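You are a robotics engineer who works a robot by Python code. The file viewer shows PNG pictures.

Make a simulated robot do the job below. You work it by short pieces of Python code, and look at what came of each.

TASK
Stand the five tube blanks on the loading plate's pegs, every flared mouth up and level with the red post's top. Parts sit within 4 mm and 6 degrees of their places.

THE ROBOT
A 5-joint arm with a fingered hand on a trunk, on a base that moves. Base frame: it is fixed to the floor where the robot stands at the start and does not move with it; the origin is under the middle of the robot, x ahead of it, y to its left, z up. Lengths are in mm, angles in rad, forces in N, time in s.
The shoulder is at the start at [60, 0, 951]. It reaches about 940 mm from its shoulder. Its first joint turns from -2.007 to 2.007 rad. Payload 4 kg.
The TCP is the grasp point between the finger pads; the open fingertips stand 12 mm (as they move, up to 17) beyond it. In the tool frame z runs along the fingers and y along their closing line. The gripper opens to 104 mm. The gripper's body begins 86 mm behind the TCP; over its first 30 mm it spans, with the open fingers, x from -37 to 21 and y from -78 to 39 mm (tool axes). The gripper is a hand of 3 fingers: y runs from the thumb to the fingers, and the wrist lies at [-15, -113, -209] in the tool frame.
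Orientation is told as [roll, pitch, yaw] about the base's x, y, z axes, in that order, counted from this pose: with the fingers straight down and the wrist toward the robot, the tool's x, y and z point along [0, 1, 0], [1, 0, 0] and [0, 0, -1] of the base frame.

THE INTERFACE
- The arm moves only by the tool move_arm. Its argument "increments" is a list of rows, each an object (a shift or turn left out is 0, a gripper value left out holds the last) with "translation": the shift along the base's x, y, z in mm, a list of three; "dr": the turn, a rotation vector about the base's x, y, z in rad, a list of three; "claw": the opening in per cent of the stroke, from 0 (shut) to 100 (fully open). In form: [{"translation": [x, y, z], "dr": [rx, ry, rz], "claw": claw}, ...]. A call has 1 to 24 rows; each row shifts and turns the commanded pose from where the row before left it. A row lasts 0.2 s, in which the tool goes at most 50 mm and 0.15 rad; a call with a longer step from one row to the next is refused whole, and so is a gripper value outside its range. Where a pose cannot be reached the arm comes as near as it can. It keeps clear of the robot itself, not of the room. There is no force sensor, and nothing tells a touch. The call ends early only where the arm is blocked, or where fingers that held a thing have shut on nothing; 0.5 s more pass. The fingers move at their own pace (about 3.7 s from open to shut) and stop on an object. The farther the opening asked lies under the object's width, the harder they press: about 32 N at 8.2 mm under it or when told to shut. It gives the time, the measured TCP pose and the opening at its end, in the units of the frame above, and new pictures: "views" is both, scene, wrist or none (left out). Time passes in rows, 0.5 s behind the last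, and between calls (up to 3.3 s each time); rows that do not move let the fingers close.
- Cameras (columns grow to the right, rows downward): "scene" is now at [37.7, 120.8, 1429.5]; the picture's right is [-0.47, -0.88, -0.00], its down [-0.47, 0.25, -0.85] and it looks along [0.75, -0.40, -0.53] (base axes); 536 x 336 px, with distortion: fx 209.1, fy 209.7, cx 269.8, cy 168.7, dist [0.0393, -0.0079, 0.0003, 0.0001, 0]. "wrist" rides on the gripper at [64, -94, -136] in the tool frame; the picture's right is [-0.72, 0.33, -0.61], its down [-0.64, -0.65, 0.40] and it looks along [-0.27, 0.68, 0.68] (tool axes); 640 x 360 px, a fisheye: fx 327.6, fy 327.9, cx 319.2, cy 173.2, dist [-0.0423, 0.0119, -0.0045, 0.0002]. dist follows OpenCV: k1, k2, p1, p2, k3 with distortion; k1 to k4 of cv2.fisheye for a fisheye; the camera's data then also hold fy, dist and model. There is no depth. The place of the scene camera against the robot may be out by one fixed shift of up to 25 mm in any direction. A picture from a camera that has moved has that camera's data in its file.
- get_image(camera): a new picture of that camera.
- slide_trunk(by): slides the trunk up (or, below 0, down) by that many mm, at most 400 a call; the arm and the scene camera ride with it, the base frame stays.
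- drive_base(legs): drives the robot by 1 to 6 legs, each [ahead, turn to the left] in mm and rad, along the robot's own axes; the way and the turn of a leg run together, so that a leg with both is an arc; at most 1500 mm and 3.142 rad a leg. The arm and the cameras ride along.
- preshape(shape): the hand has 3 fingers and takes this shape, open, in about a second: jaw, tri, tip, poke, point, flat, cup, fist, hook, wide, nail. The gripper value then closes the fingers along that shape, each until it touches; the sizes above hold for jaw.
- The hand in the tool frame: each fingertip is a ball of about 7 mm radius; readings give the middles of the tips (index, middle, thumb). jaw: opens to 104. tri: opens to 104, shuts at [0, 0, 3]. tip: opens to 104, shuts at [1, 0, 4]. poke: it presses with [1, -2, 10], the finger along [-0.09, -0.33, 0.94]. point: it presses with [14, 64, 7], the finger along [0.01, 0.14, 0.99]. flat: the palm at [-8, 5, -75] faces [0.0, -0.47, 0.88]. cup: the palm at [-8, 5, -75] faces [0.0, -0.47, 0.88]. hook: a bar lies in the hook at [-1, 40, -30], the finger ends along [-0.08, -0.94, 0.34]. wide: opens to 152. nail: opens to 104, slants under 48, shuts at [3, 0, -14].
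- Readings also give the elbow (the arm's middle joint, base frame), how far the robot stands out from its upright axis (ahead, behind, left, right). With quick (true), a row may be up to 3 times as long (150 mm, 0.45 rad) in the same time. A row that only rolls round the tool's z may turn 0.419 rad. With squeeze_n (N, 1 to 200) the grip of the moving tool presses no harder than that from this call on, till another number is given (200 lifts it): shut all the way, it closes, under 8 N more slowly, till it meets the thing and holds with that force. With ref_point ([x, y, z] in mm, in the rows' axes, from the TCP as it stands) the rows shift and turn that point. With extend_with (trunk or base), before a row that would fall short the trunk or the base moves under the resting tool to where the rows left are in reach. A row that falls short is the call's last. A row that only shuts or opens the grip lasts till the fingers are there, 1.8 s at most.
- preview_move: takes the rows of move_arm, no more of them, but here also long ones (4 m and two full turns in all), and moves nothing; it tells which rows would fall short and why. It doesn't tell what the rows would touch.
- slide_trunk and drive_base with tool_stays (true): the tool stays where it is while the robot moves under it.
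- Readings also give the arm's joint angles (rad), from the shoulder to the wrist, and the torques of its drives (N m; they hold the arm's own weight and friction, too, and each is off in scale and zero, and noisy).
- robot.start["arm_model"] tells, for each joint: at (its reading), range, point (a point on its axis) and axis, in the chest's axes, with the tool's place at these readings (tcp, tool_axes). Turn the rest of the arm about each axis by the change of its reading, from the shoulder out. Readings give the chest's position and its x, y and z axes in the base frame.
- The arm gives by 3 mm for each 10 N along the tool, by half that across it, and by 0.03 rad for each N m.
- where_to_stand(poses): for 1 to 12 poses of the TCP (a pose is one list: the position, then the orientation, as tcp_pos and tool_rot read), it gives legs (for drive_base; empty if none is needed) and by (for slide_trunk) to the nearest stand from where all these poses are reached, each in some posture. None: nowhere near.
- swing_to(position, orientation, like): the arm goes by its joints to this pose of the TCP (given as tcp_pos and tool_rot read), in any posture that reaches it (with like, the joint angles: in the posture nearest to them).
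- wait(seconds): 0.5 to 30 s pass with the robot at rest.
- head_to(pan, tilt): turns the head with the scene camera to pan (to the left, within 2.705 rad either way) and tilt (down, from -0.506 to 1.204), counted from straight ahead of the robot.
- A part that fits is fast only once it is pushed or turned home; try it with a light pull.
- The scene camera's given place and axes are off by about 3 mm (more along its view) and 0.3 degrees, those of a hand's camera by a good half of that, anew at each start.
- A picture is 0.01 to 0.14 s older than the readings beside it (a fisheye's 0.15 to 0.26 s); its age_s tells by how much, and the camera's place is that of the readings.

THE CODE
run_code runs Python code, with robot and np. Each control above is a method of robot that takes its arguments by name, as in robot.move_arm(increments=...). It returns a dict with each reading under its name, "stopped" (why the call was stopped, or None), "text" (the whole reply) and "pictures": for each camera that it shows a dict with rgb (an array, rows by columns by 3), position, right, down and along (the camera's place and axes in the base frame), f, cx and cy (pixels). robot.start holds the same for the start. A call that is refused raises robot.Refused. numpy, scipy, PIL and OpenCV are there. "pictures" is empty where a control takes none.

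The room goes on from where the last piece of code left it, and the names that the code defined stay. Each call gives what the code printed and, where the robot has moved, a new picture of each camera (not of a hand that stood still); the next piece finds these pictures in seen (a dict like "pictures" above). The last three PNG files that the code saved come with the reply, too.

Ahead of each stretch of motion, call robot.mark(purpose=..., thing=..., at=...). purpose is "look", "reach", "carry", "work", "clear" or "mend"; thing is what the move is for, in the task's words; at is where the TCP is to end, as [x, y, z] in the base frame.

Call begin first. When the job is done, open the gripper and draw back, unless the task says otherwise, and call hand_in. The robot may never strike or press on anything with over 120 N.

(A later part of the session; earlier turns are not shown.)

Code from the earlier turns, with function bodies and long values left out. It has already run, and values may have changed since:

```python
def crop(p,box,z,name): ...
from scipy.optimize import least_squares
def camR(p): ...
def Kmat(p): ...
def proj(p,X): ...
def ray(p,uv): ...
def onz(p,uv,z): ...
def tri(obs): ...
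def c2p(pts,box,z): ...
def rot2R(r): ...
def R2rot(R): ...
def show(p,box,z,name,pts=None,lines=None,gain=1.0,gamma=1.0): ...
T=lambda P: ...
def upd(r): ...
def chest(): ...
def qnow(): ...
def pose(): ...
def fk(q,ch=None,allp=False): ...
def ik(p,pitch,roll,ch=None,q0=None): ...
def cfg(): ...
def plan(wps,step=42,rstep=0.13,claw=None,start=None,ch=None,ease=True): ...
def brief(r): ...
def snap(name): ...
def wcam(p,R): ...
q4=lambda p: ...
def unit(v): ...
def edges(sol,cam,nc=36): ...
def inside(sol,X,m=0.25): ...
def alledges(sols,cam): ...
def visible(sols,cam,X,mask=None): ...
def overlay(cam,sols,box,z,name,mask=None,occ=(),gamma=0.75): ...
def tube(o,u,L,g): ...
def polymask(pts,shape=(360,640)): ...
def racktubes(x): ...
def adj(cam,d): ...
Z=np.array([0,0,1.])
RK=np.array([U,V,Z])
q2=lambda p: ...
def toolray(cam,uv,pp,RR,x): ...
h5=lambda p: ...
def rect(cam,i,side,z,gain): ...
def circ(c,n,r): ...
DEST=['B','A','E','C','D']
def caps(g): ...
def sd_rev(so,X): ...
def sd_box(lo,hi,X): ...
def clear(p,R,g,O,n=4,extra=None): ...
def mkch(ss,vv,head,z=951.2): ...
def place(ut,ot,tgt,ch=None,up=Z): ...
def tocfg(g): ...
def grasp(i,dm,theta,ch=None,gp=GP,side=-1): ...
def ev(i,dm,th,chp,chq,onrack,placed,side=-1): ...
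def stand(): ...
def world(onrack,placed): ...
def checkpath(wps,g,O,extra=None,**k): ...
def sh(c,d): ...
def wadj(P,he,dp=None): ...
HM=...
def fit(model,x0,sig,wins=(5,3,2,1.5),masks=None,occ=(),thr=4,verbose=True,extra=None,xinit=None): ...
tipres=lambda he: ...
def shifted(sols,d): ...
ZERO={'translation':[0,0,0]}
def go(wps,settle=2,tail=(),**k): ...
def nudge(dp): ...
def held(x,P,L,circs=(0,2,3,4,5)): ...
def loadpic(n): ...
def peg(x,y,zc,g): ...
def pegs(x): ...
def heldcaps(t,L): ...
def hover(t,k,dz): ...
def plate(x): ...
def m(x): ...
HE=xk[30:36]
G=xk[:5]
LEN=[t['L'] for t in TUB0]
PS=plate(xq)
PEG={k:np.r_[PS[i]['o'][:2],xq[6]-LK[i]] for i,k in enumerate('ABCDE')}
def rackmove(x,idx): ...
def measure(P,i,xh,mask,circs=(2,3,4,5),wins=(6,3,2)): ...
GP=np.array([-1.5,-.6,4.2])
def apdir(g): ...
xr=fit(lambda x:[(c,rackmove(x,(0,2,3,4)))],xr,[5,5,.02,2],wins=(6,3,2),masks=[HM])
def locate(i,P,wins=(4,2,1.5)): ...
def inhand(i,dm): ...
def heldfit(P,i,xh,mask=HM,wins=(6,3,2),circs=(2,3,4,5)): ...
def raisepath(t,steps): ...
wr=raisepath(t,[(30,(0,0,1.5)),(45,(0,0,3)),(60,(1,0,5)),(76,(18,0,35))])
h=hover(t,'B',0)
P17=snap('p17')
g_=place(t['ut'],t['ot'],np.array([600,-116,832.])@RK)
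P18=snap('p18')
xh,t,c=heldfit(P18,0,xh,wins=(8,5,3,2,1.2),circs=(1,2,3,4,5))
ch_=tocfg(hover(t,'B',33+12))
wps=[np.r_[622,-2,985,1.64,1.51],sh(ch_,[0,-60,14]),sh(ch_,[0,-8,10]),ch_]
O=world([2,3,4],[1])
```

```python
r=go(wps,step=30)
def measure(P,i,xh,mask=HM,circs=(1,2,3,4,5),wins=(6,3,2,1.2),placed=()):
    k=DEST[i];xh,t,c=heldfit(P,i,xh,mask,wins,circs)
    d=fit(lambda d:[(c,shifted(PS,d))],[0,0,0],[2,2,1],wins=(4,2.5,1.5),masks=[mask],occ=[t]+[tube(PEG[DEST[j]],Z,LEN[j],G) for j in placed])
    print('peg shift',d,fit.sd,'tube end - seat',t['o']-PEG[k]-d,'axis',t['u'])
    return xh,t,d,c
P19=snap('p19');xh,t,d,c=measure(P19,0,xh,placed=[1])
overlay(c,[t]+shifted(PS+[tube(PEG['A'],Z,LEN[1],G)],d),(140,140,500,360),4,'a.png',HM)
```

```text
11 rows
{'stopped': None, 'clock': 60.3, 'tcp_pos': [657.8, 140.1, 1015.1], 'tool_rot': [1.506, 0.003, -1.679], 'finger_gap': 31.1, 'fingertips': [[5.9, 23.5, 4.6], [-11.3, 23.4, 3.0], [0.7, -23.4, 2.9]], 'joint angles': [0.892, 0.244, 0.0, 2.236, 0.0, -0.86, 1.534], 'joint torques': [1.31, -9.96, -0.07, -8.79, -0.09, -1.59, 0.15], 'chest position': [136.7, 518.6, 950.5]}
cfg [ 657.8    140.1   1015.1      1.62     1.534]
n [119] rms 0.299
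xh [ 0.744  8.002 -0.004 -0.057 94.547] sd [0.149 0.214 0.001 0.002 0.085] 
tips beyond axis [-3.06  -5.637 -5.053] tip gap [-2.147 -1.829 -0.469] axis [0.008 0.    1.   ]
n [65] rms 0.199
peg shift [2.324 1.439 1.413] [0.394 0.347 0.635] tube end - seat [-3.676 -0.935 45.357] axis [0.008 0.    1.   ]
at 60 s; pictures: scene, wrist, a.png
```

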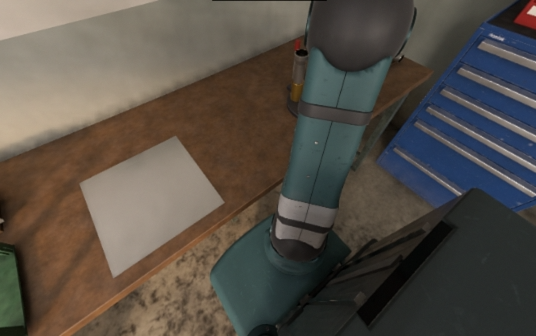

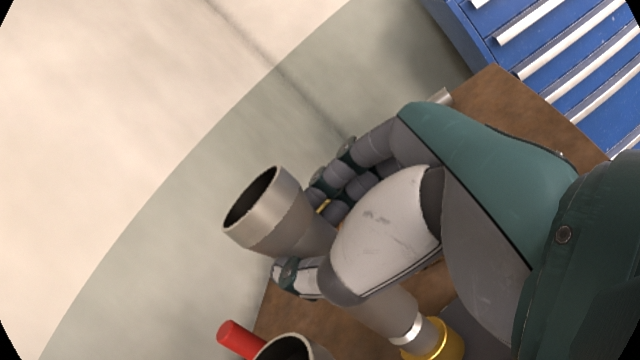

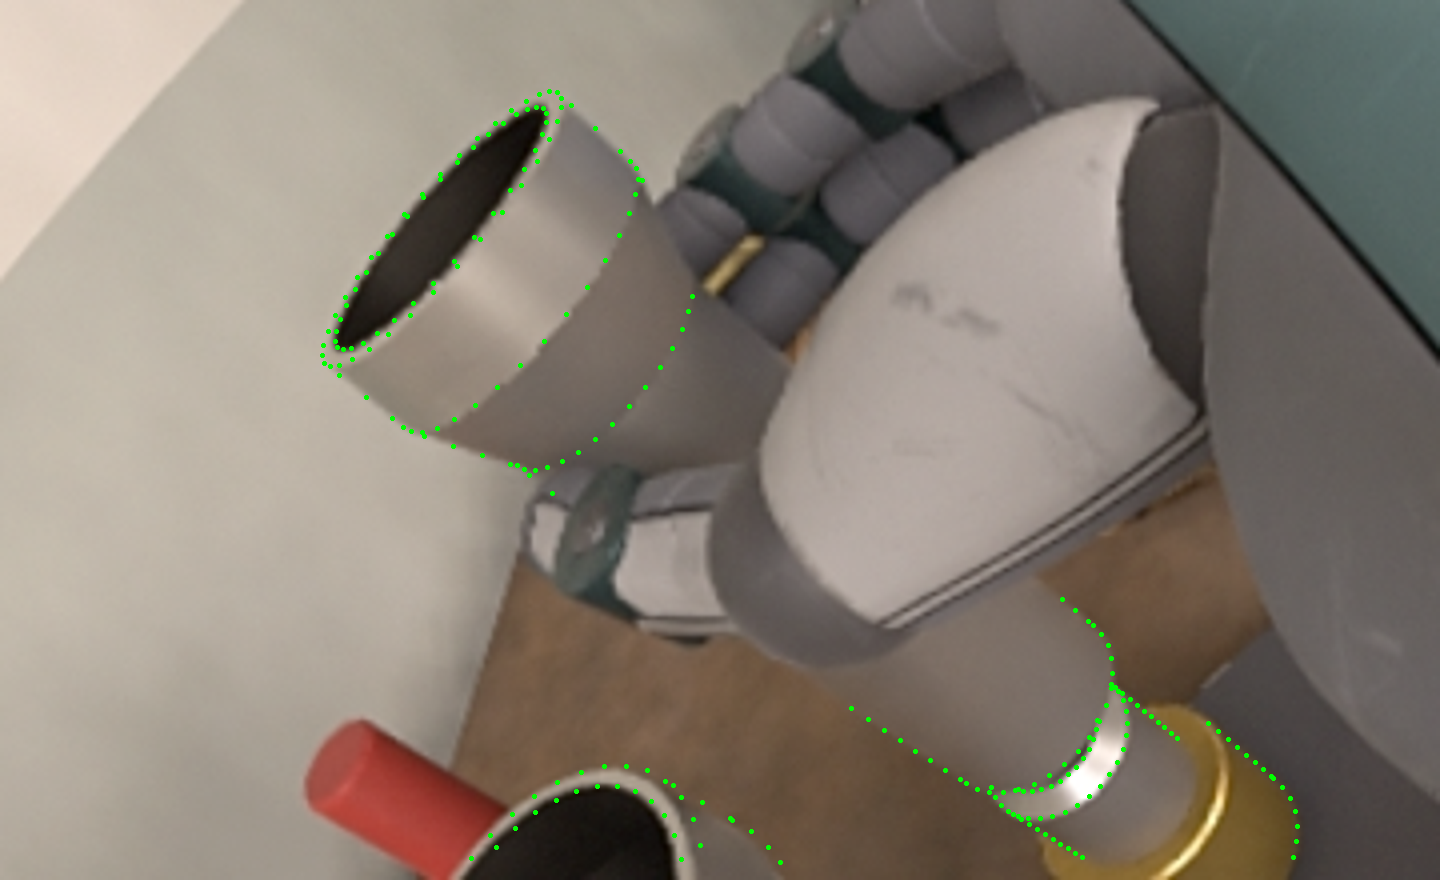

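```python
show(c,(330,265,480,360),9,'a.png',gamma=0.7)
overlay(c,[t]+shifted(PS,d),(330,265,480,360),9,'b.png',HM,gamma=0.7)
ta=tube(PEG['A'],Z,LEN[1],G)
print(fit(lambda d:[(c,shifted([ta],d))],[0,0,0],[3,3,.3],wins=(4,2.5,1.5),masks=[HM]))
d2=fit(lambda d:[(c,shifted(PS,d))],d*[1,1,0],[3,3,.1],wins=(2.5,1.5),masks=[HM],occ=[t]);print(d2)
t18=held([0.793,7.705,0,-0.06,95.466],P19,LEN[0]);print(t18['o']-PEG['B'],t['o']-PEG['B'])
```

```text
n [14] rms 0.461
[2.593 0.503 0.027]
n [64] rms 0.243
[3.149 0.704 0.024]
[-1.338  0.84  45.868] [-1.352  0.504 46.77 ]
at 60 s; pictures: a.png, b.png
```

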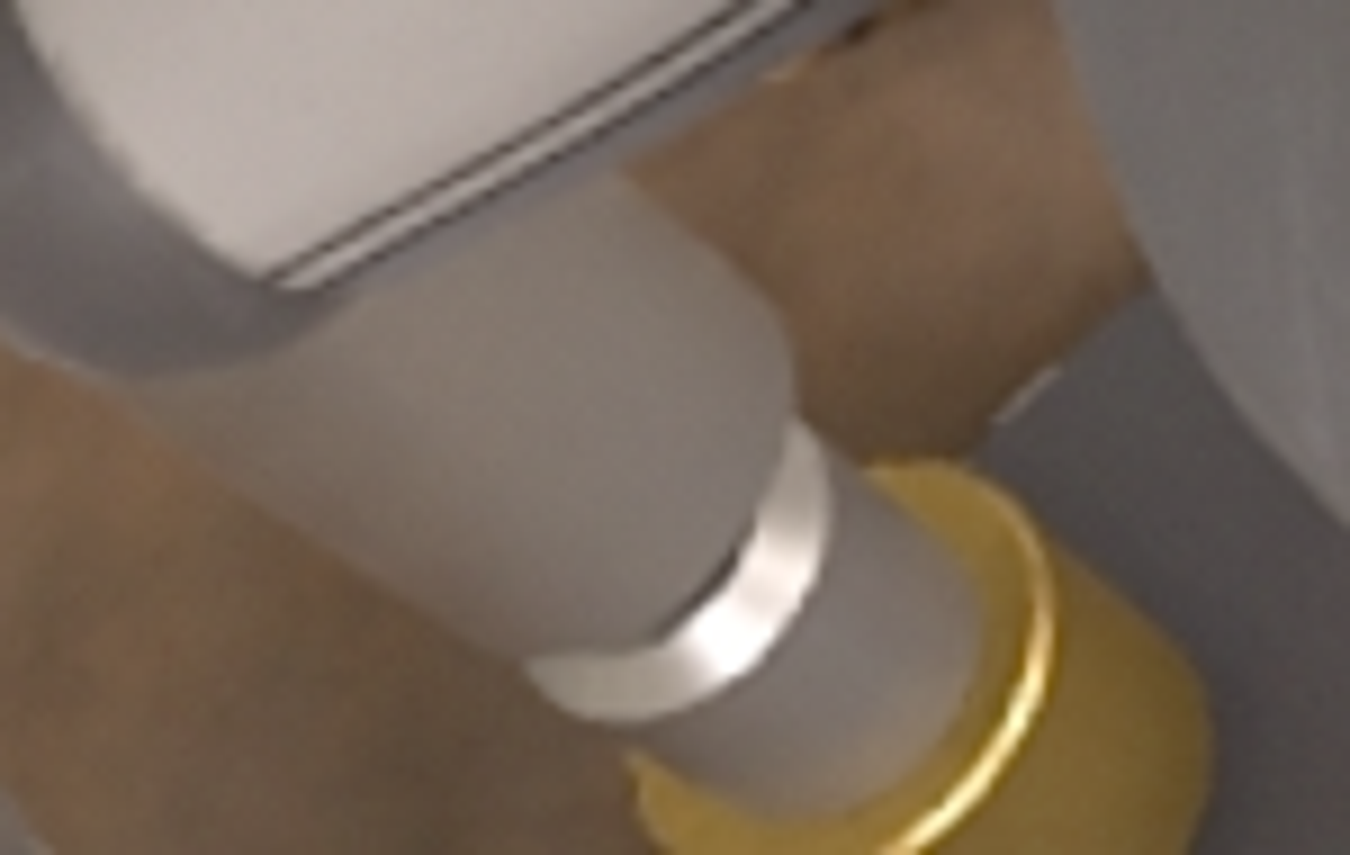

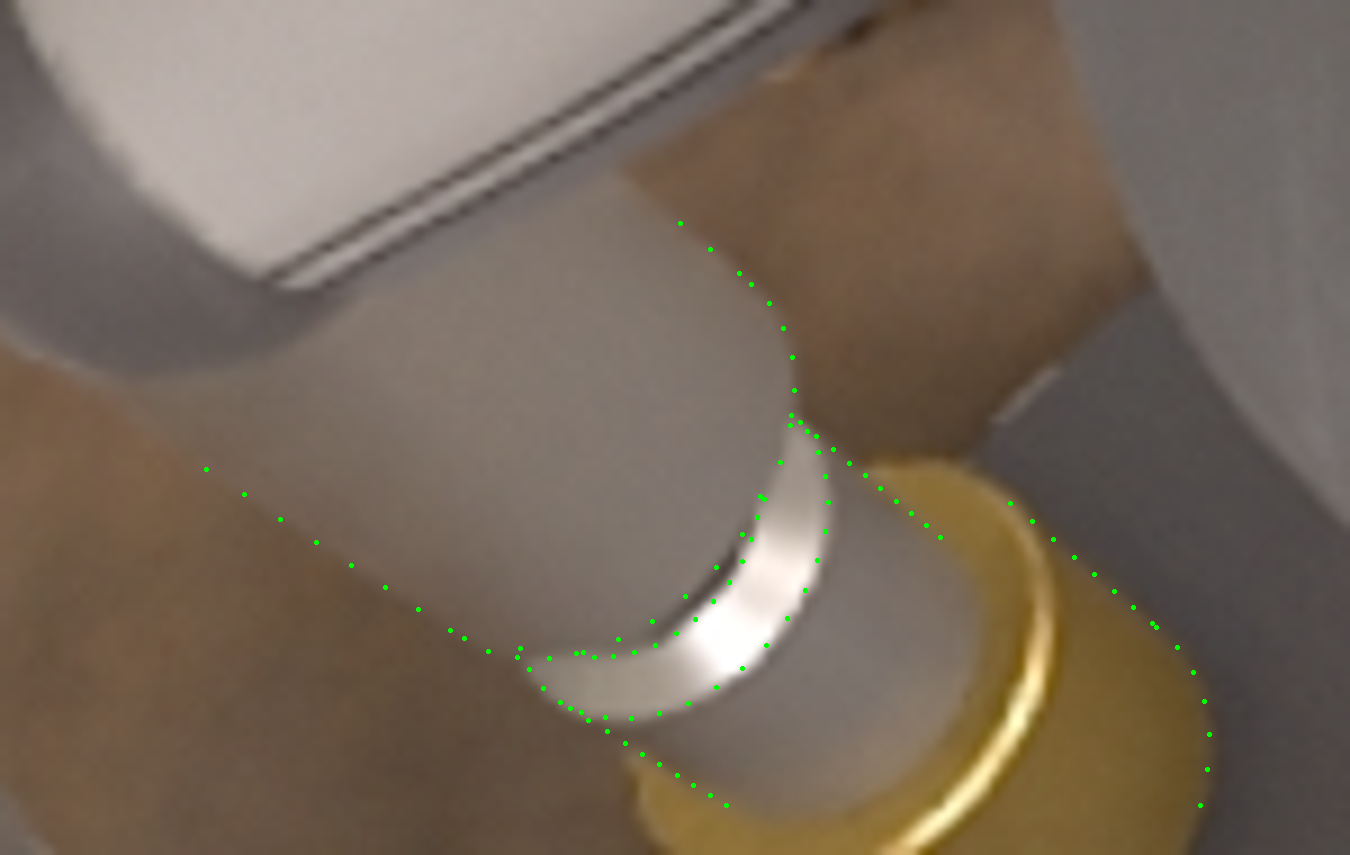

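```python
d=np.array([2.8,1.0,0.6])
r=go([tocfg(place(t['ut'],t['ot'],PEG['B']+d+[0,0,35]))],step=8)
P20=snap('p20');xh,t,d,c=measure(P20,0,xh,placed=[1],wins=(2,1.2))
overlay(c,[t]+shifted(PS,d),(330,265,480,360),9,'b.png',HM,gamma=0.7)
```

```text
4 rows
{'stopped': None, 'clock': 61.2, 'tcp_pos': [661.9, 140.2, 1004.5], 'tool_rot': [1.507, 0.002, -1.676], 'finger_gap': 31.1, 'fingertips': [[5.9, 23.5, 4.6], [-11.3, 23.4, 3.0], [0.7, -23.4, 2.9]], 'joint angles': [0.888, 0.281, 0.0, 2.231, 0.0, -0.89, 1.534], 'joint torques': [1.55, -10.24, -0.28, -8.5, -0.05, -1.61, 0.12], 'chest position': [136.6, 518.7, 950.5]}
cfg [ 661.9    140.2   1004.5      1.622    1.534]
n [62] rms 0.255
xh [ 2.426  8.334  0.003 -0.042 96.123] sd [0.292 0.439 0.003 0.004 0.24 ] 
tips beyond axis [-3.485 -5.8   -5.4  ] tip gap [-3.792 -3.336  1.255] axis [ 0.021 -0.008  1.   ]
n [50] rms 0.225
peg shift [1.846 0.577 0.244] [0.381 0.365 0.65 ] tube end - seat [-0.258 -0.911 34.356] axis [ 0.021 -0.008  1.   ]
at 61 s; pictures: scene, wrist, b.png
```

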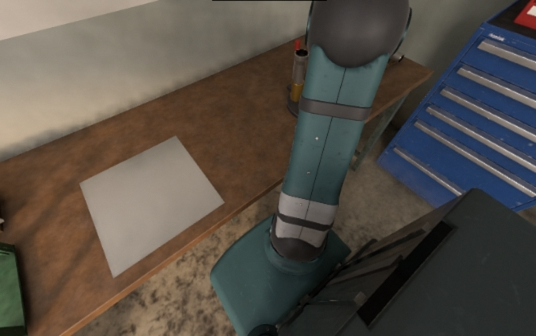

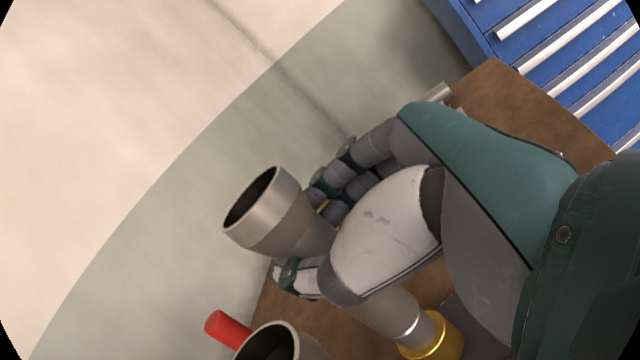

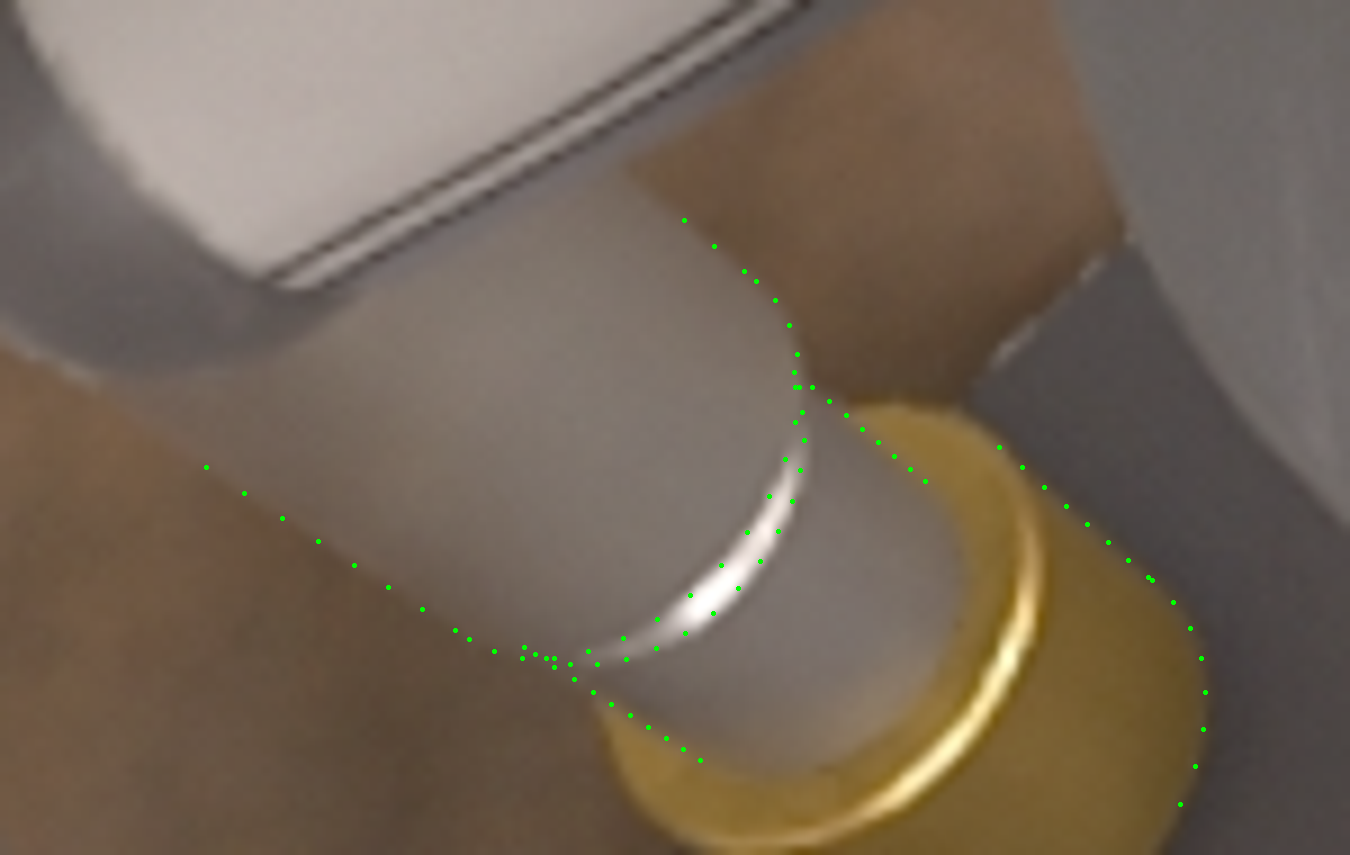

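```python
def insert(i,xh,e,placed,mask=HM,circs=(1,2,3,4,5)):
    z0=cfg()[2]
    go([nudge([-e[0]*.6,-e[1]*.6,-3]),nudge([-e[0]*.6,-e[1]*.6,-12])],step=4,ease=False,settle=1)
    P=snap('ins');x2,t,c=heldfit(P,i,xh,mask,(8,4,2),circs)
    if abs(x2[4]-xh[4])<3.5 and np.abs(x2[2:4]-xh[2:4]).max()<0.06:
        go([nudge([0,0,z0-e[2]+1.5-cfg()[2]])],step=6)
        P=snap('ins');x2,t,c=heldfit(P,i,xh,mask,(6,3,2),circs);print('end - seat',t['o']-PEG[DEST[i]])
    else: print('STOPPED after the first part')
    return x2,t,c
xh,t,c=insert(0,np.array([1.2,8,0,-0.055,95.3]),t['o']-PEG['B']-d,[1])
overlay(c,[t]+shifted(PS,d),(140,140,500,360),4,'a.png',HM)
```

```text
5 rows
{'stopped': None, 'clock': 62.3, 'tcp_pos': [663.1, 139.2, 992.2], 'tool_rot': [1.507, 0.002, -1.674], 'finger_gap': 31.1, 'fingertips': [[5.9, 23.5, 4.6], [-11.3, 23.4, 3.0], [0.7, -23.4, 2.9]], 'joint angles': [0.887, 0.312, 0.0, 2.234, 0.0, -0.923, 1.534], 'joint torques': [1.49, -10.06, -0.35, -8.74, -0.01, -1.65, 0.16], 'chest position': [136.7, 518.6, 950.5]}
cfg [663.1   139.2   992.2     1.623   1.534]
n [135] rms 0.348
xh [ 1.401  8.376 -0.002 -0.048 97.333] sd [0.174 0.252 0.002 0.002 0.086] 
tips beyond axis [-3.487 -5.915 -5.436] tip gap [-2.748 -2.373  0.256] axis [ 0.015 -0.002  1.   ]
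7 rows
{'stopped': None, 'clock': 63.8, 'tcp_pos': [663.3, 139.8, 972.5], 'tool_rot': [1.507, 0.002, -1.674], 'finger_gap': 30.8, 'fingertips': [[5.6, 22.1, 4.9], [-12.1, 23.6, 4.3], [0.7, -23.4, 2.9]], 'joint angles': [0.887, 0.363, 0.0, 2.239, 0.0, -0.981, 1.534], 'joint torques': [1.3, -11.0, -0.16, -8.47, -0.04, -1.49, 0.14], 'chest position': [136.7, 518.6, 950.5]}
cfg [663.3   139.8   972.5     1.621   1.534]
n [137] rms 0.374
xh [ 1.333  6.258  0.006 -0.037 96.612] sd [0.135 0.198 0.001 0.002 0.082] 
tips beyond axis [-1.151 -2.402 -3.33 ] tip gap [-4.365 -2.671 -0.172] axis [ 0.026 -0.01   1.   ]
end - seat [0.592 0.846 2.258]
at 64 s; pictures: scene, wrist, a.png
```

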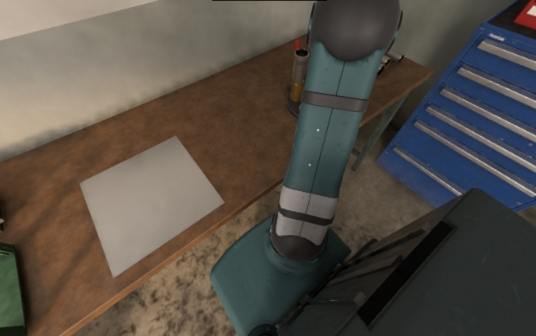

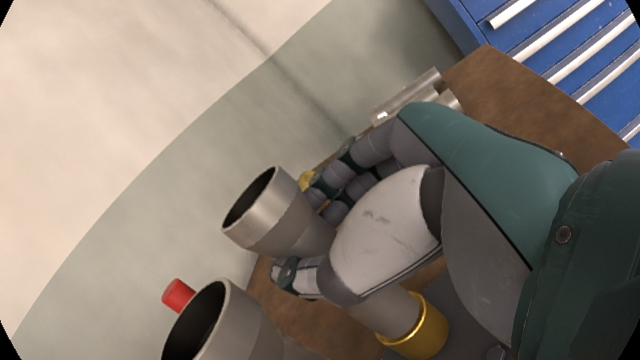

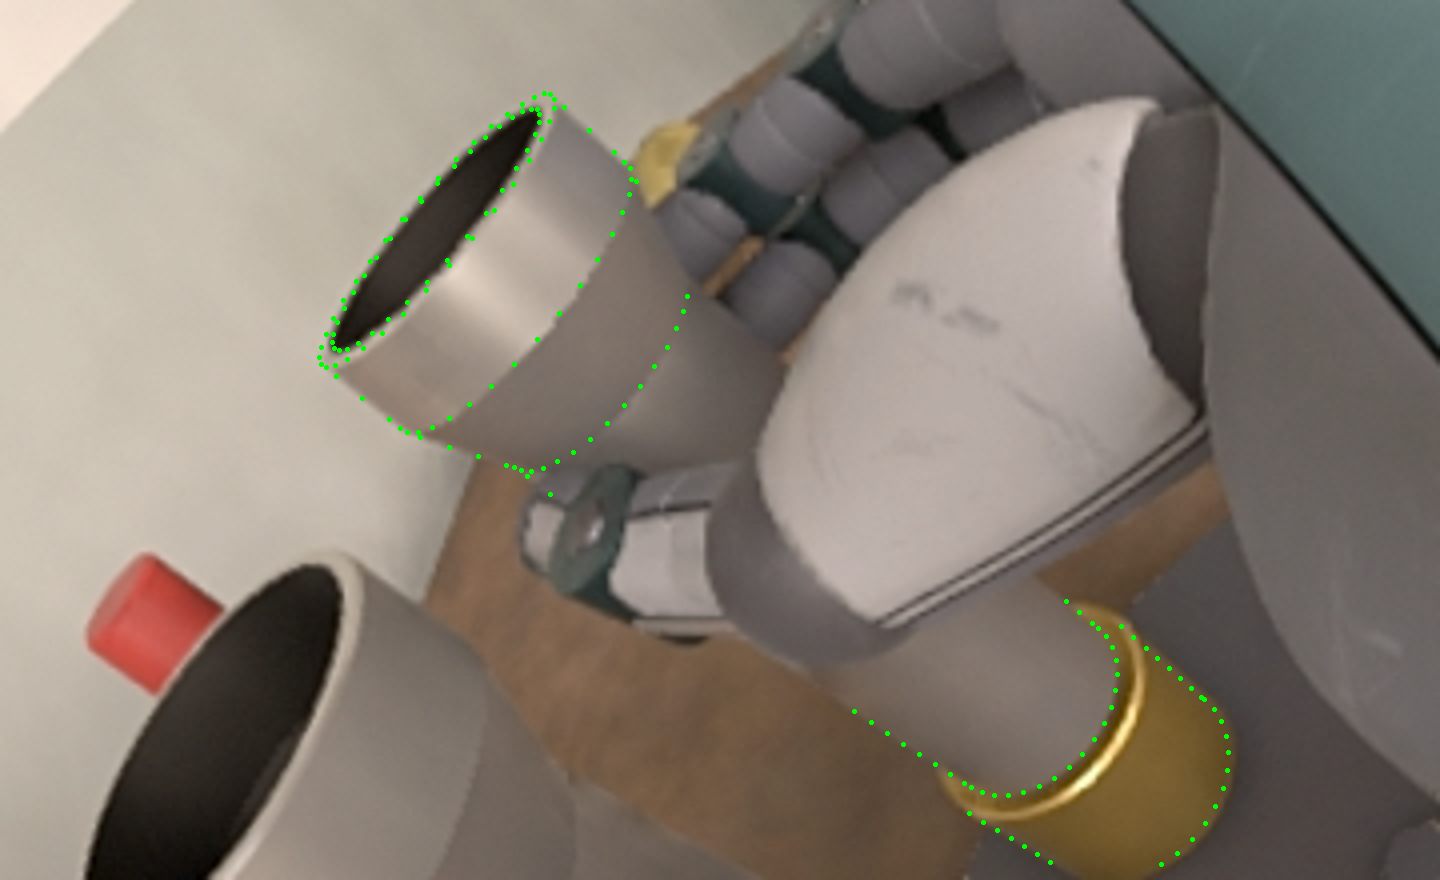

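```python
c0=cfg();w_a=[sh(c0,[0,0,45]),np.r_[c0[:2],1075,1.85,c0[4]-0.15]]
checkpath(w_a,55,world([2,3,4],[0,1]))
robot.mark(purpose='clear',thing='134 mm tube blank',at=w_a[-1][:3].round(1).tolist())
r=upd(robot.move_arm(increments=[{'claw':53}]));brief(r)
r=go(w_a,step=20)
P21=snap('p21');c=wadj(P21,HE)
def standing(idx): return [tube(PEG[DEST[j]],Z,LEN[j],G) for j in idx]
for j in(0,1): print(j,fit(lambda d:[(c,shifted(standing([j]),d))],[0,0,0],[2,2,3],wins=(4,2.5,1.5),masks=[HM]))
overlay(c,standing([0,1]),(140,140,500,360),4,'a.png',HM)
```

```text
(0.3, 'T2@', 'thumb', [663.0, 140.0, 996.0])
(2.3, 'T1@', 'middle', [663.0, 140.0, 1012.0])
(34.6, 'C', 'palm', [663.0, 140.0, 980.0])
(38.8, 'A', 'thumb', [663.0, 140.0, 980.0])
(38.9, 'post', 'thumb', [663.0, 140.0, 980.0])
{'stopped': None, 'clock': 65.0, 'tcp_pos': [663.2, 139.7, 972.4], 'tool_rot': [1.507, 0.002, -1.674], 'finger_gap': 54.1, 'fingertips': [[5.8, 34.4, 4.4], [-12.2, 35.3, 3.6], [0.2, -36.0, 3.8]], 'joint angles': [0.887, 0.365, 0.0, 2.239, 0.0, -0.981, 1.534], 'joint torques': [1.41, -9.64, -0.32, -6.83, -0.03, -1.03, 0.0], 'chest position': [136.5, 518.7, 950.5]}
9 rows
{'stopped': None, 'clock': 66.9, 'tcp_pos': [663.2, 141.8, 1074.6], 'tool_rot': [1.243, 0.024, -1.655], 'finger_gap': 54.2, 'fingertips': [[5.8, 34.4, 4.4], [-12.2, 35.3, 3.6], [0.2, -36.0, 3.8]], 'joint angles': [0.887, 0.056, 0.0, 2.079, 0.0, -0.29, 1.388], 'joint torques': [1.54, -7.54, 0.0, -8.94, -0.06, -1.1, -0.05], 'chest position': [136.5, 518.7, 950.5]}
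cfg [ 663.2    141.8   1074.6      1.845    1.388]
n [86] rms 0.184
0 [ 2.492 -0.878 -1.784]
numpy/_core/fromnumeric.py:3860: RuntimeWarning: Mean of empty slice.
  return _methods._mean(a, axis=axis, dtype=dtype,
numpy/_core/_methods.py:144: RuntimeWarning: invalid value encountered in scalar divide
  ret = ret.dtype.type(ret / rcount)
n [0] rms nan
1 [0. 0. 0.]
at 67 s; pictures: scene, wrist, a.png
```

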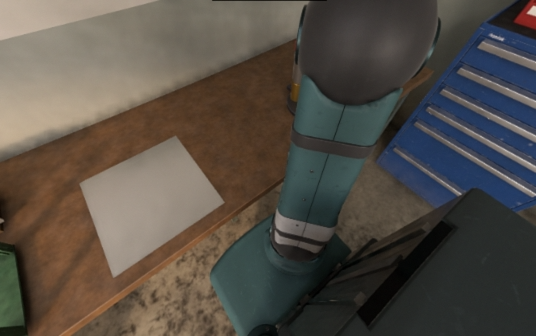

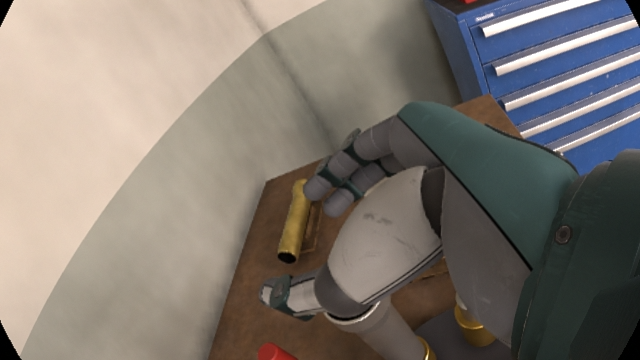

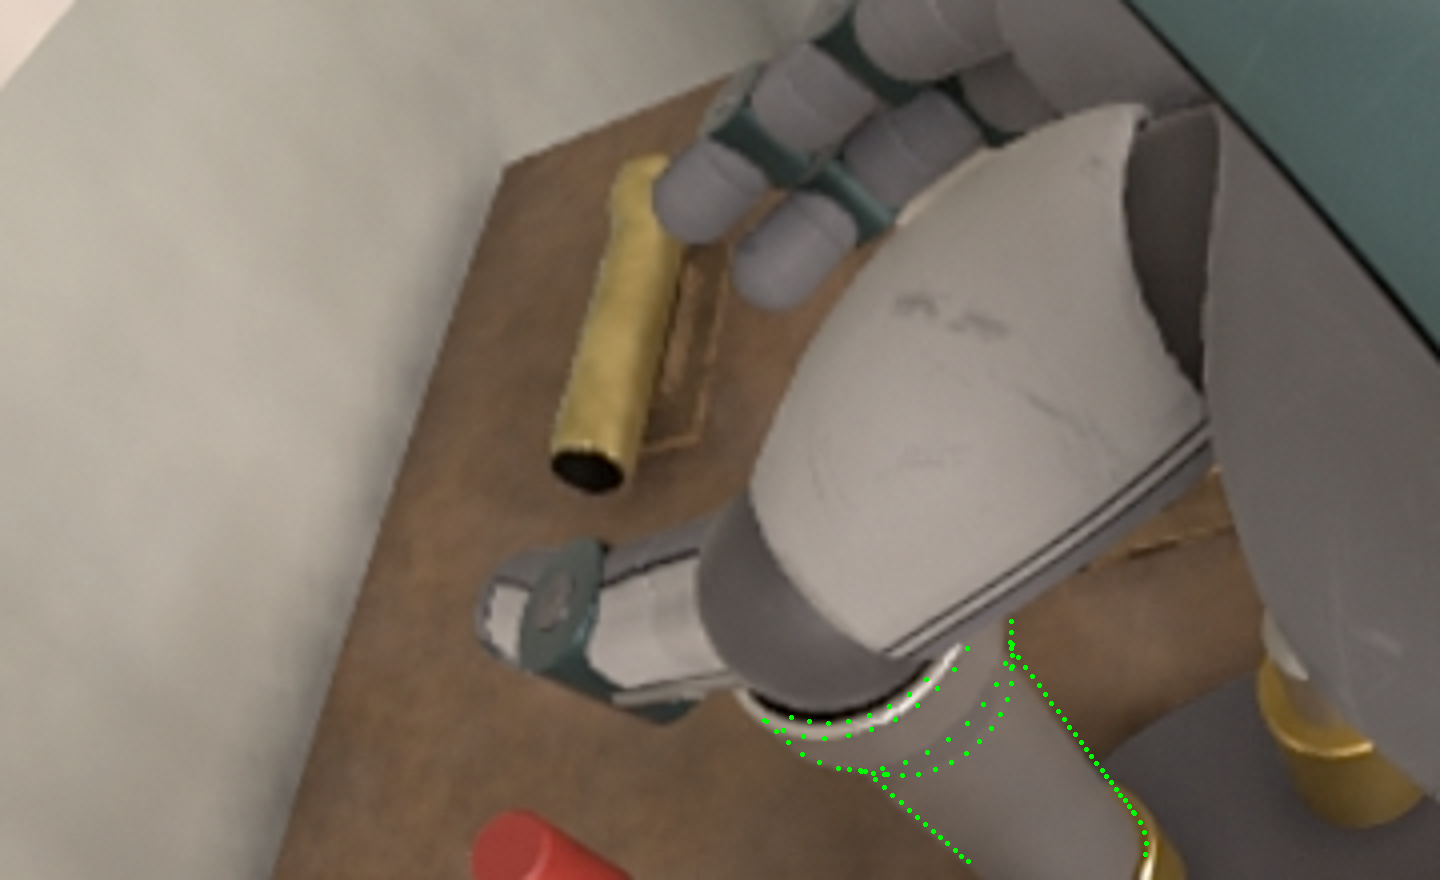

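```python
def ev(i,dm,th,chp,chq,onrack,placed):
    g=grasp(i,dm,np.radians(th),chp,gp=GP);print('T%d pick q'%(i+1),g['q'],'err %.1f'%g['err'],'ut',g['ut'],clear(g['p'],g['R'],46,world(onrack,placed),3))
    h=place(g['ut'],g['ot'],PEG[DEST[i]],chq);print('   place q',h['q'],'hover',place(g['ut'],g['ot'],PEG[DEST[i]]+[0,0,60],chq)['q'],'pitch %.0f'%np.degrees(h['q'][1:4].sum()-np.pi/2),clear(h['p'],h['R'],50,world(onrack,placed),3))
GP=np.array([-1.5,-.6,3.3])
eta=np.radians(30)
M=mkch(200,230,eta);F=mkch(200-225*np.cos(eta),230-225*np.sin(eta),eta)
ev(4,58,16,M,F,[2,3],[0,1]);ev(3,44,16,M,F,[2],[0,1,4]);ev(2,76,16,M,F,[],[0,1,3,4])
# centre of mass from the mouth
for L in LEN:
    s_=np.linspace(0,L,2000);r_=np.interp(s_,[0,13.8,29.8,L],[22.6,22.6,17.1,17.1]);print(round(L,1),(s_*r_).sum()/r_.sum())
c0_,h0,_=stand();tg=RK@M[0];Rr=110
def aft(e): return c0_[:2]-Rr*np.array([np.sin(e)-np.sin(h0),np.cos(h0)-np.cos(e)])
e=least_squares(lambda e:np.arctan2(*(aft(e[0])-tg[:2])[::-1])-e[0],[1.8]).x[0]
legs=[[float(-Rr*(e-h0)),float(e-h0)],[float(-np.linalg.norm(aft(e)-tg[:2])),0],[0,float(eta-e)]];print(c0_,tg,legs)
```

```text
T5 pick q [1.509 1.29  0.215 1.164 0.737] err 4.1 ut [ 0.948 -0.004  0.318] [(3.8, 'cr5', 'middle'), (5.8, 'rackbase', 'middle'), (14.2, 'T4', 'thumb')]
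   place q [ 0.554  0.652  2.197 -1.534  1.774] hover [ 0.554  0.48   2.225 -1.389  1.774] pitch -15 [(18.3, 'E', 'palm'), (27.9, 'T2@', 'middle'), (30.8, 'A', 'middle')]
T4 pick q [1.457 0.86  1.03  0.768 0.806] err 0.0 ut [ 0.937 -0.     0.349] [(4.8, 'cr4', 'middle'), (5.7, 'cr5', 'middle'), (6.0, 'rackbase', 'middle')]
   place q [ 0.765  0.649  2.159 -1.52   1.791] hover [ 0.765  0.483  2.183 -1.378  1.791] pitch -16 [(29.7, 'C', 'middle'), (42.7, 'table', 'wrist'), (53.1, 'T1@', 'middle')]
T3 pick q [1.415 0.632 1.441 0.563 0.866] err 0.0 ut [-0.923  0.    -0.384] [(3.9, 'cr3', 'middle'), (5.8, 'rackbase', 'middle'), (6.3, 'cr4', 'middle')]
   place q [ 0.551  0.144  2.332 -0.594 -1.325] hover [ 0.551  0.013  2.273 -0.403 -1.325] pitch 18 [(8.0, 'T5@', 'middle'), (40.8, 'D', 'index'), (47.2, 'E', 'index')]
133.9 64.19796527534352
99.7 47.3425494319519
166.1 80.1304111078533
116.1 55.37328041242054
150.4 72.33798581742187
[217.983 490.067 950.5  ] [148.038 200.    951.2  ] [[-203.3062568622573, 1.8482386987477937], [-157.63555218996393, 0], [0, -1.2994540271814876]]
at 67 s; pictures: none, as the robot has not moved
```

```python
eta=np.radians(24);M=mkch(203,187,eta);tg=RK@M[0]
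e=least_squares(lambda e:np.arctan2(*(aft(e[0])-tg[:2])[::-1])-e[0],[1.8]).x[0]
legs=[[float(-Rr*(e-h0)),float(e-h0)],[float(-np.linalg.norm(aft(e)-tg[:2])),0],[0,float(eta-e)]];print(tg,legs)
robot.mark(purpose='reach',thing='150 mm tube blank (stand for its grasp)',at=fk(qnow(),M)[0].round().tolist())
r=upd(robot.drive_base(legs=legs));brief(r);print(stand())
g=grasp(4,58,np.radians(16),gp=GP);print(g)
```

```text
[148.187 162.596 951.2  ] [[-198.1636552591323, 1.801487775083021], [-199.2515452516822, 0], [0, -1.3574228586363746]]
{'stopped': None, 'clock': 76.4, 'tcp_pos': [752.5, 45.1, 1073.9], 'tool_rot': [1.244, 0.022, -1.248], 'finger_gap': 54.2, 'fingertips': [[5.8, 34.4, 4.4], [-12.2, 35.3, 3.6], [0.2, -36.0, 3.8]], 'joint angles': [0.888, 0.059, 0.0, 2.079, 0.0, -0.293, 1.388], 'joint torques': [1.5, -7.77, -0.47, -9.33, -0.08, -1.02, 0.01], 'chest position': [119.9, 184.2, 950.9]}
(array([147.91 , 162.568, 950.9  ]), np.float64(0.3811060316128233), array([203.604, 184.884, 950.894]))
{'q': array([1.338, 0.953, 0.856, 0.863, 0.767]), 'p': array([ 717.714, -292.507,  853.444]), 'R': array([[ 0.947,  0.154,  0.281],
       [ 0.062, -0.949,  0.309],
       [ 0.314, -0.276, -0.908]]), 'err': np.float64(0.010959909356380101), 'ut': array([ 0.945, -0.   ,  0.327]), 'ot': array([-88.786,  -0.6  , -26.913])}
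at 76 s; pictures: scene, wrist
```

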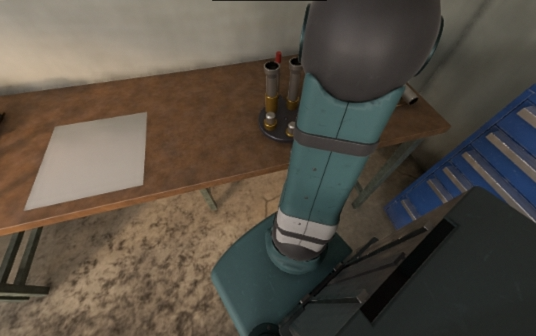

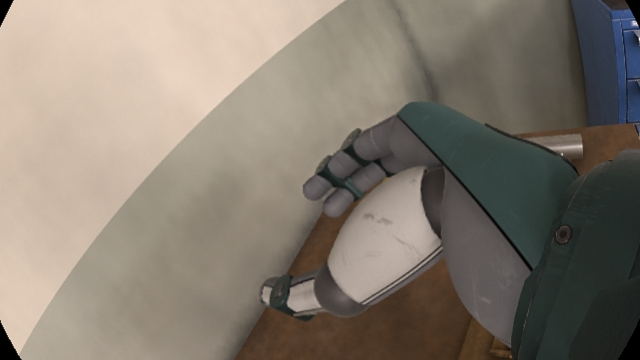

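```python
GP=np.array([-1.5,0.,3.7])
g=grasp(4,56,np.radians(16),gp=GP);cg=tocfg(g);ap=apdir(g)
wps=[np.r_[730,-170,1020,2.3,1.0],sh(cg,70*ap)-[0,0,0,0.07,0],sh(cg,30*ap)]
checkpath(wps,50,world([2,3,4],[0,1]))
robot.mark(purpose='reach',thing='150 mm tube blank',at=g['p'].round(1).tolist())
r=go(wps,claw=45,settle=3)
P=snap('p22');c=wadj(P,HE)
xr=fit(lambda x:[(c,rackmove(x,(2,3,4)))],xr,[5,5,.02,2],wins=(6,3,2),masks=[HM]);print('rack',xr)
TUB=rackmove(xr,range(5));OFF=np.array([xr[0],xr[1]-3.5,0]);TUB[4]=locate(4,P)
overlay(c,TUB[2:],(140,60,540,360),3,'a.png',HM)
```

```text
(16.3, 'T5', 'middle', [721.0, -300.0, 883.0])
(29.6, 'cr5', 'middle', [721.0, -300.0, 883.0])
(35.5, 'rackbase', 'middle', [721.0, -300.0, 883.0])
(35.7, 'T4', 'thumb', [721.0, -300.0, 883.0])
(43.7, 'table', 'middle', [721.0, -300.0, 883.0])
15 rows
{'stopped': None, 'clock': 79.5, 'tcp_pos': [723.2, -300.8, 882.8], 'tool_rot': [0.338, 0.278, -1.417], 'finger_gap': 46.0, 'fingertips': [[6.1, 29.6, 4.1], [-11.3, 30.2, 3.2], [0.3, -30.9, 3.1]], 'joint angles': [1.34, 0.981, 0.0, 0.726, 0.0, 0.96, 0.773], 'joint torques': [1.41, -16.64, -0.18, -9.36, -0.01, -0.58, 0.11], 'chest position': [119.9, 184.0, 950.9]}
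cfg [ 723.2   -300.8    882.8      2.667    0.773]
n [147] rms 0.263
rack [-0.115 12.667 -0.022 -0.767]
n [107] rms 0.206
tube shift [-0.054  0.223  0.429 -0.002] [0.056 0.065 0.181 0.001]
at 80 s; pictures: scene, wrist, a.png
```

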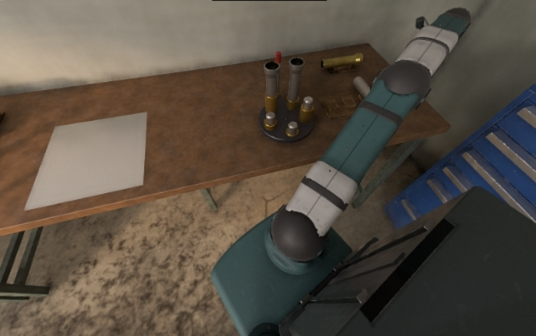

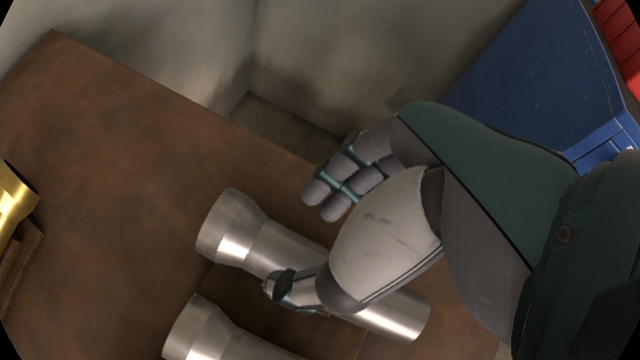

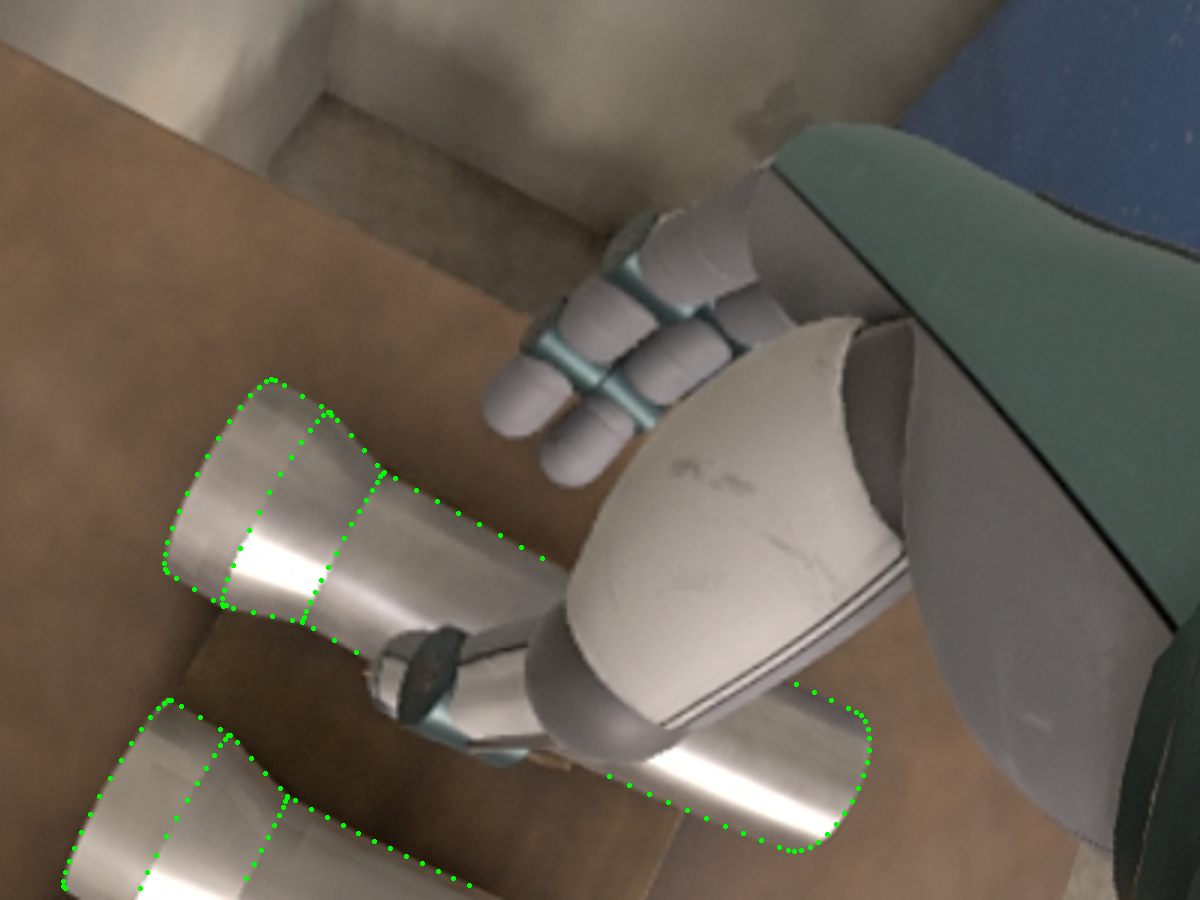

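```python
g=grasp(4,58,np.radians(16),gp=GP);cg=tocfg(g);print(cg)
r=go([cg],step=12,settle=3)
P=snap('p23');TUB[4]=locate(4,P);inhand(4,58)
```

```text
[ 716.961 -292.898  853.348    2.663    0.792]
7 rows
{'stopped': None, 'clock': 81.0, 'tcp_pos': [716.2, -292.1, 853.1], 'tool_rot': [0.345, 0.28, -1.427], 'finger_gap': 46.0, 'fingertips': [[6.1, 29.6, 4.1], [-11.3, 30.2, 3.2], [0.3, -30.9, 3.1]], 'joint angles': [1.34, 0.939, 0.0, 0.887, 0.0, 0.841, 0.785], 'joint torques': [1.49, -16.29, -0.01, -9.46, -0.06, -0.48, 0.08], 'chest position': [119.9, 184.0, 950.9]}
cfg [ 716.2   -292.1    853.1      2.667    0.785]
n [93] rms 0.213
tube shift [ 1.111  1.663 -0.215 -0.001] [0.056 0.064 0.159 0.001]
grip pt [ 0.333 -0.547  4.491] ut [0.941 0.004 0.337] tips beyond axis [-2.312  2.705 -1.299] lateral [ 30.147  30.747 -30.353]
at 81 s; pictures: scene, wrist
```

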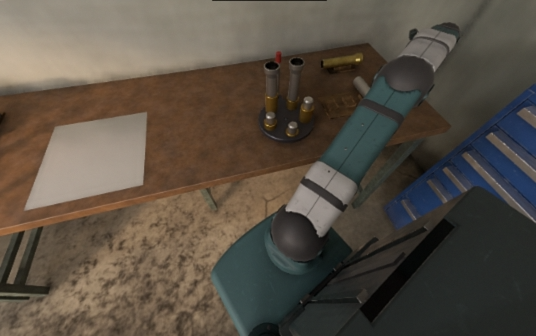

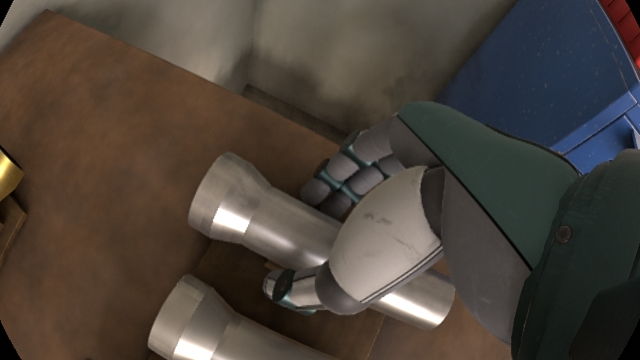

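```python
def xh_from(i):
    p,R=pose();t=TUB[i];ut=R.T@t['u'];ot=R.T@(t['o']-p);k=-ot[0]/ut[0];q=ot+k*ut
    return np.array([q[1],q[2],ut[1]/ut[0],ut[2]/ut[0],k])
def heldsearch(P,i,xh,circs=(1,2,3,4,5),mask=HM,rng=(0,-.08,-.16,-.24,.08)):
    c=wadj(P,HE);best=None
    for dphi in rng:
        x0=np.array(xh,float);x0[3]+=dphi
        x=fit(lambda x:[(c,[held(x,P,LEN[i],circs)])],x0,[3,3,.1,.2,3],wins=(7,4,2),masks=[mask],verbose=False);sc=1/np.prod(fit.sd)
        if best is None or sc>best[0]: best=(sc,x)
    return heldfit(P,i,best[1],mask,(2,1.2),circs)
SG=1;xh=xh_from(4);print(xh)
r=upd(robot.move_arm(increments=[{'claw':27},dict(ZERO),dict(ZERO),dict(ZERO)]));brief(r)
P=snap('p24');x2,t,c=heldfit(P,4,xh)
if r['finger_gap']>29 and abs(x2[1]-xh[1])<3 and abs(x2[3]-xh[3])<.08:
    robot.mark(purpose='carry',thing='150 mm tube blank to its peg',at=(PEG['D']+[0,0,92]).round(1).tolist())
    r=go([nudge([0,0,12])],step=4)
    P=snap('p25');x2,t,c=heldsearch(P,4,x2);print(RK@t['o'],RK@t['u'])
xh=x2
overlay(c,[t],(170,130,480,350),4,'a.png',HM)
```

```text
[-0.548  4.372  0.004  0.358 92.015]
{'stopped': None, 'clock': 83.1, 'tcp_pos': [715.5, -294.0, 853.5], 'tool_rot': [0.343, 0.281, -1.427], 'finger_gap': 30.2, 'fingertips': [[6.3, 21.1, 2.3], [-11.2, 22.5, 3.6], [-0.1, -24.1, 2.1]], 'joint angles': [1.34, 0.939, 0.0, 0.887, 0.0, 0.84, 0.784], 'joint torques': [1.61, -15.23, -0.03, -7.79, -0.01, -0.02, 0.02], 'chest position': [119.9, 184.1, 950.9]}
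n [99] rms 0.187
xh [-0.15   2.367  0.026  0.309 91.94 ] sd [0.128 0.202 0.002 0.003 0.07 ] 
tips beyond axis [-1.927  4.488 -0.226] tip gap [-3.948 -1.8   -1.192] axis [0.994 0.108 0.034]
7 rows
{'stopped': None, 'clock': 84.9, 'tcp_pos': [715.1, -294.4, 863.7], 'tool_rot': [0.344, 0.281, -1.425], 'finger_gap': 31.0, 'fingertips': [[6.3, 21.1, 2.3], [-11.2, 22.5, 3.6], [-1.1, -23.0, 3.0]], 'joint angles': [1.34, 0.932, 0.0, 0.864, 0.0, 0.869, 0.787], 'joint torques': [1.46, -17.87, -0.35, -10.28, -0.05, -0.77, 0.07], 'chest position': [120.0, 183.9, 950.9]}
cfg [ 715.1   -294.4    863.7      2.665    0.787]
n [108] rms 0.221
xh [-0.253  1.498 -0.014  0.156 90.587] sd [0.155 0.245 0.002 0.003 0.093] 
tips beyond axis [-0.177  3.801  1.654] tip gap [-3.694 -2.21  -2.316] axis [0.977 0.104 0.185]
[ 570.2   -399.816  845.682] [ 0.981 -0.054  0.185]
at 85 s; pictures: scene, wrist, a.png
```

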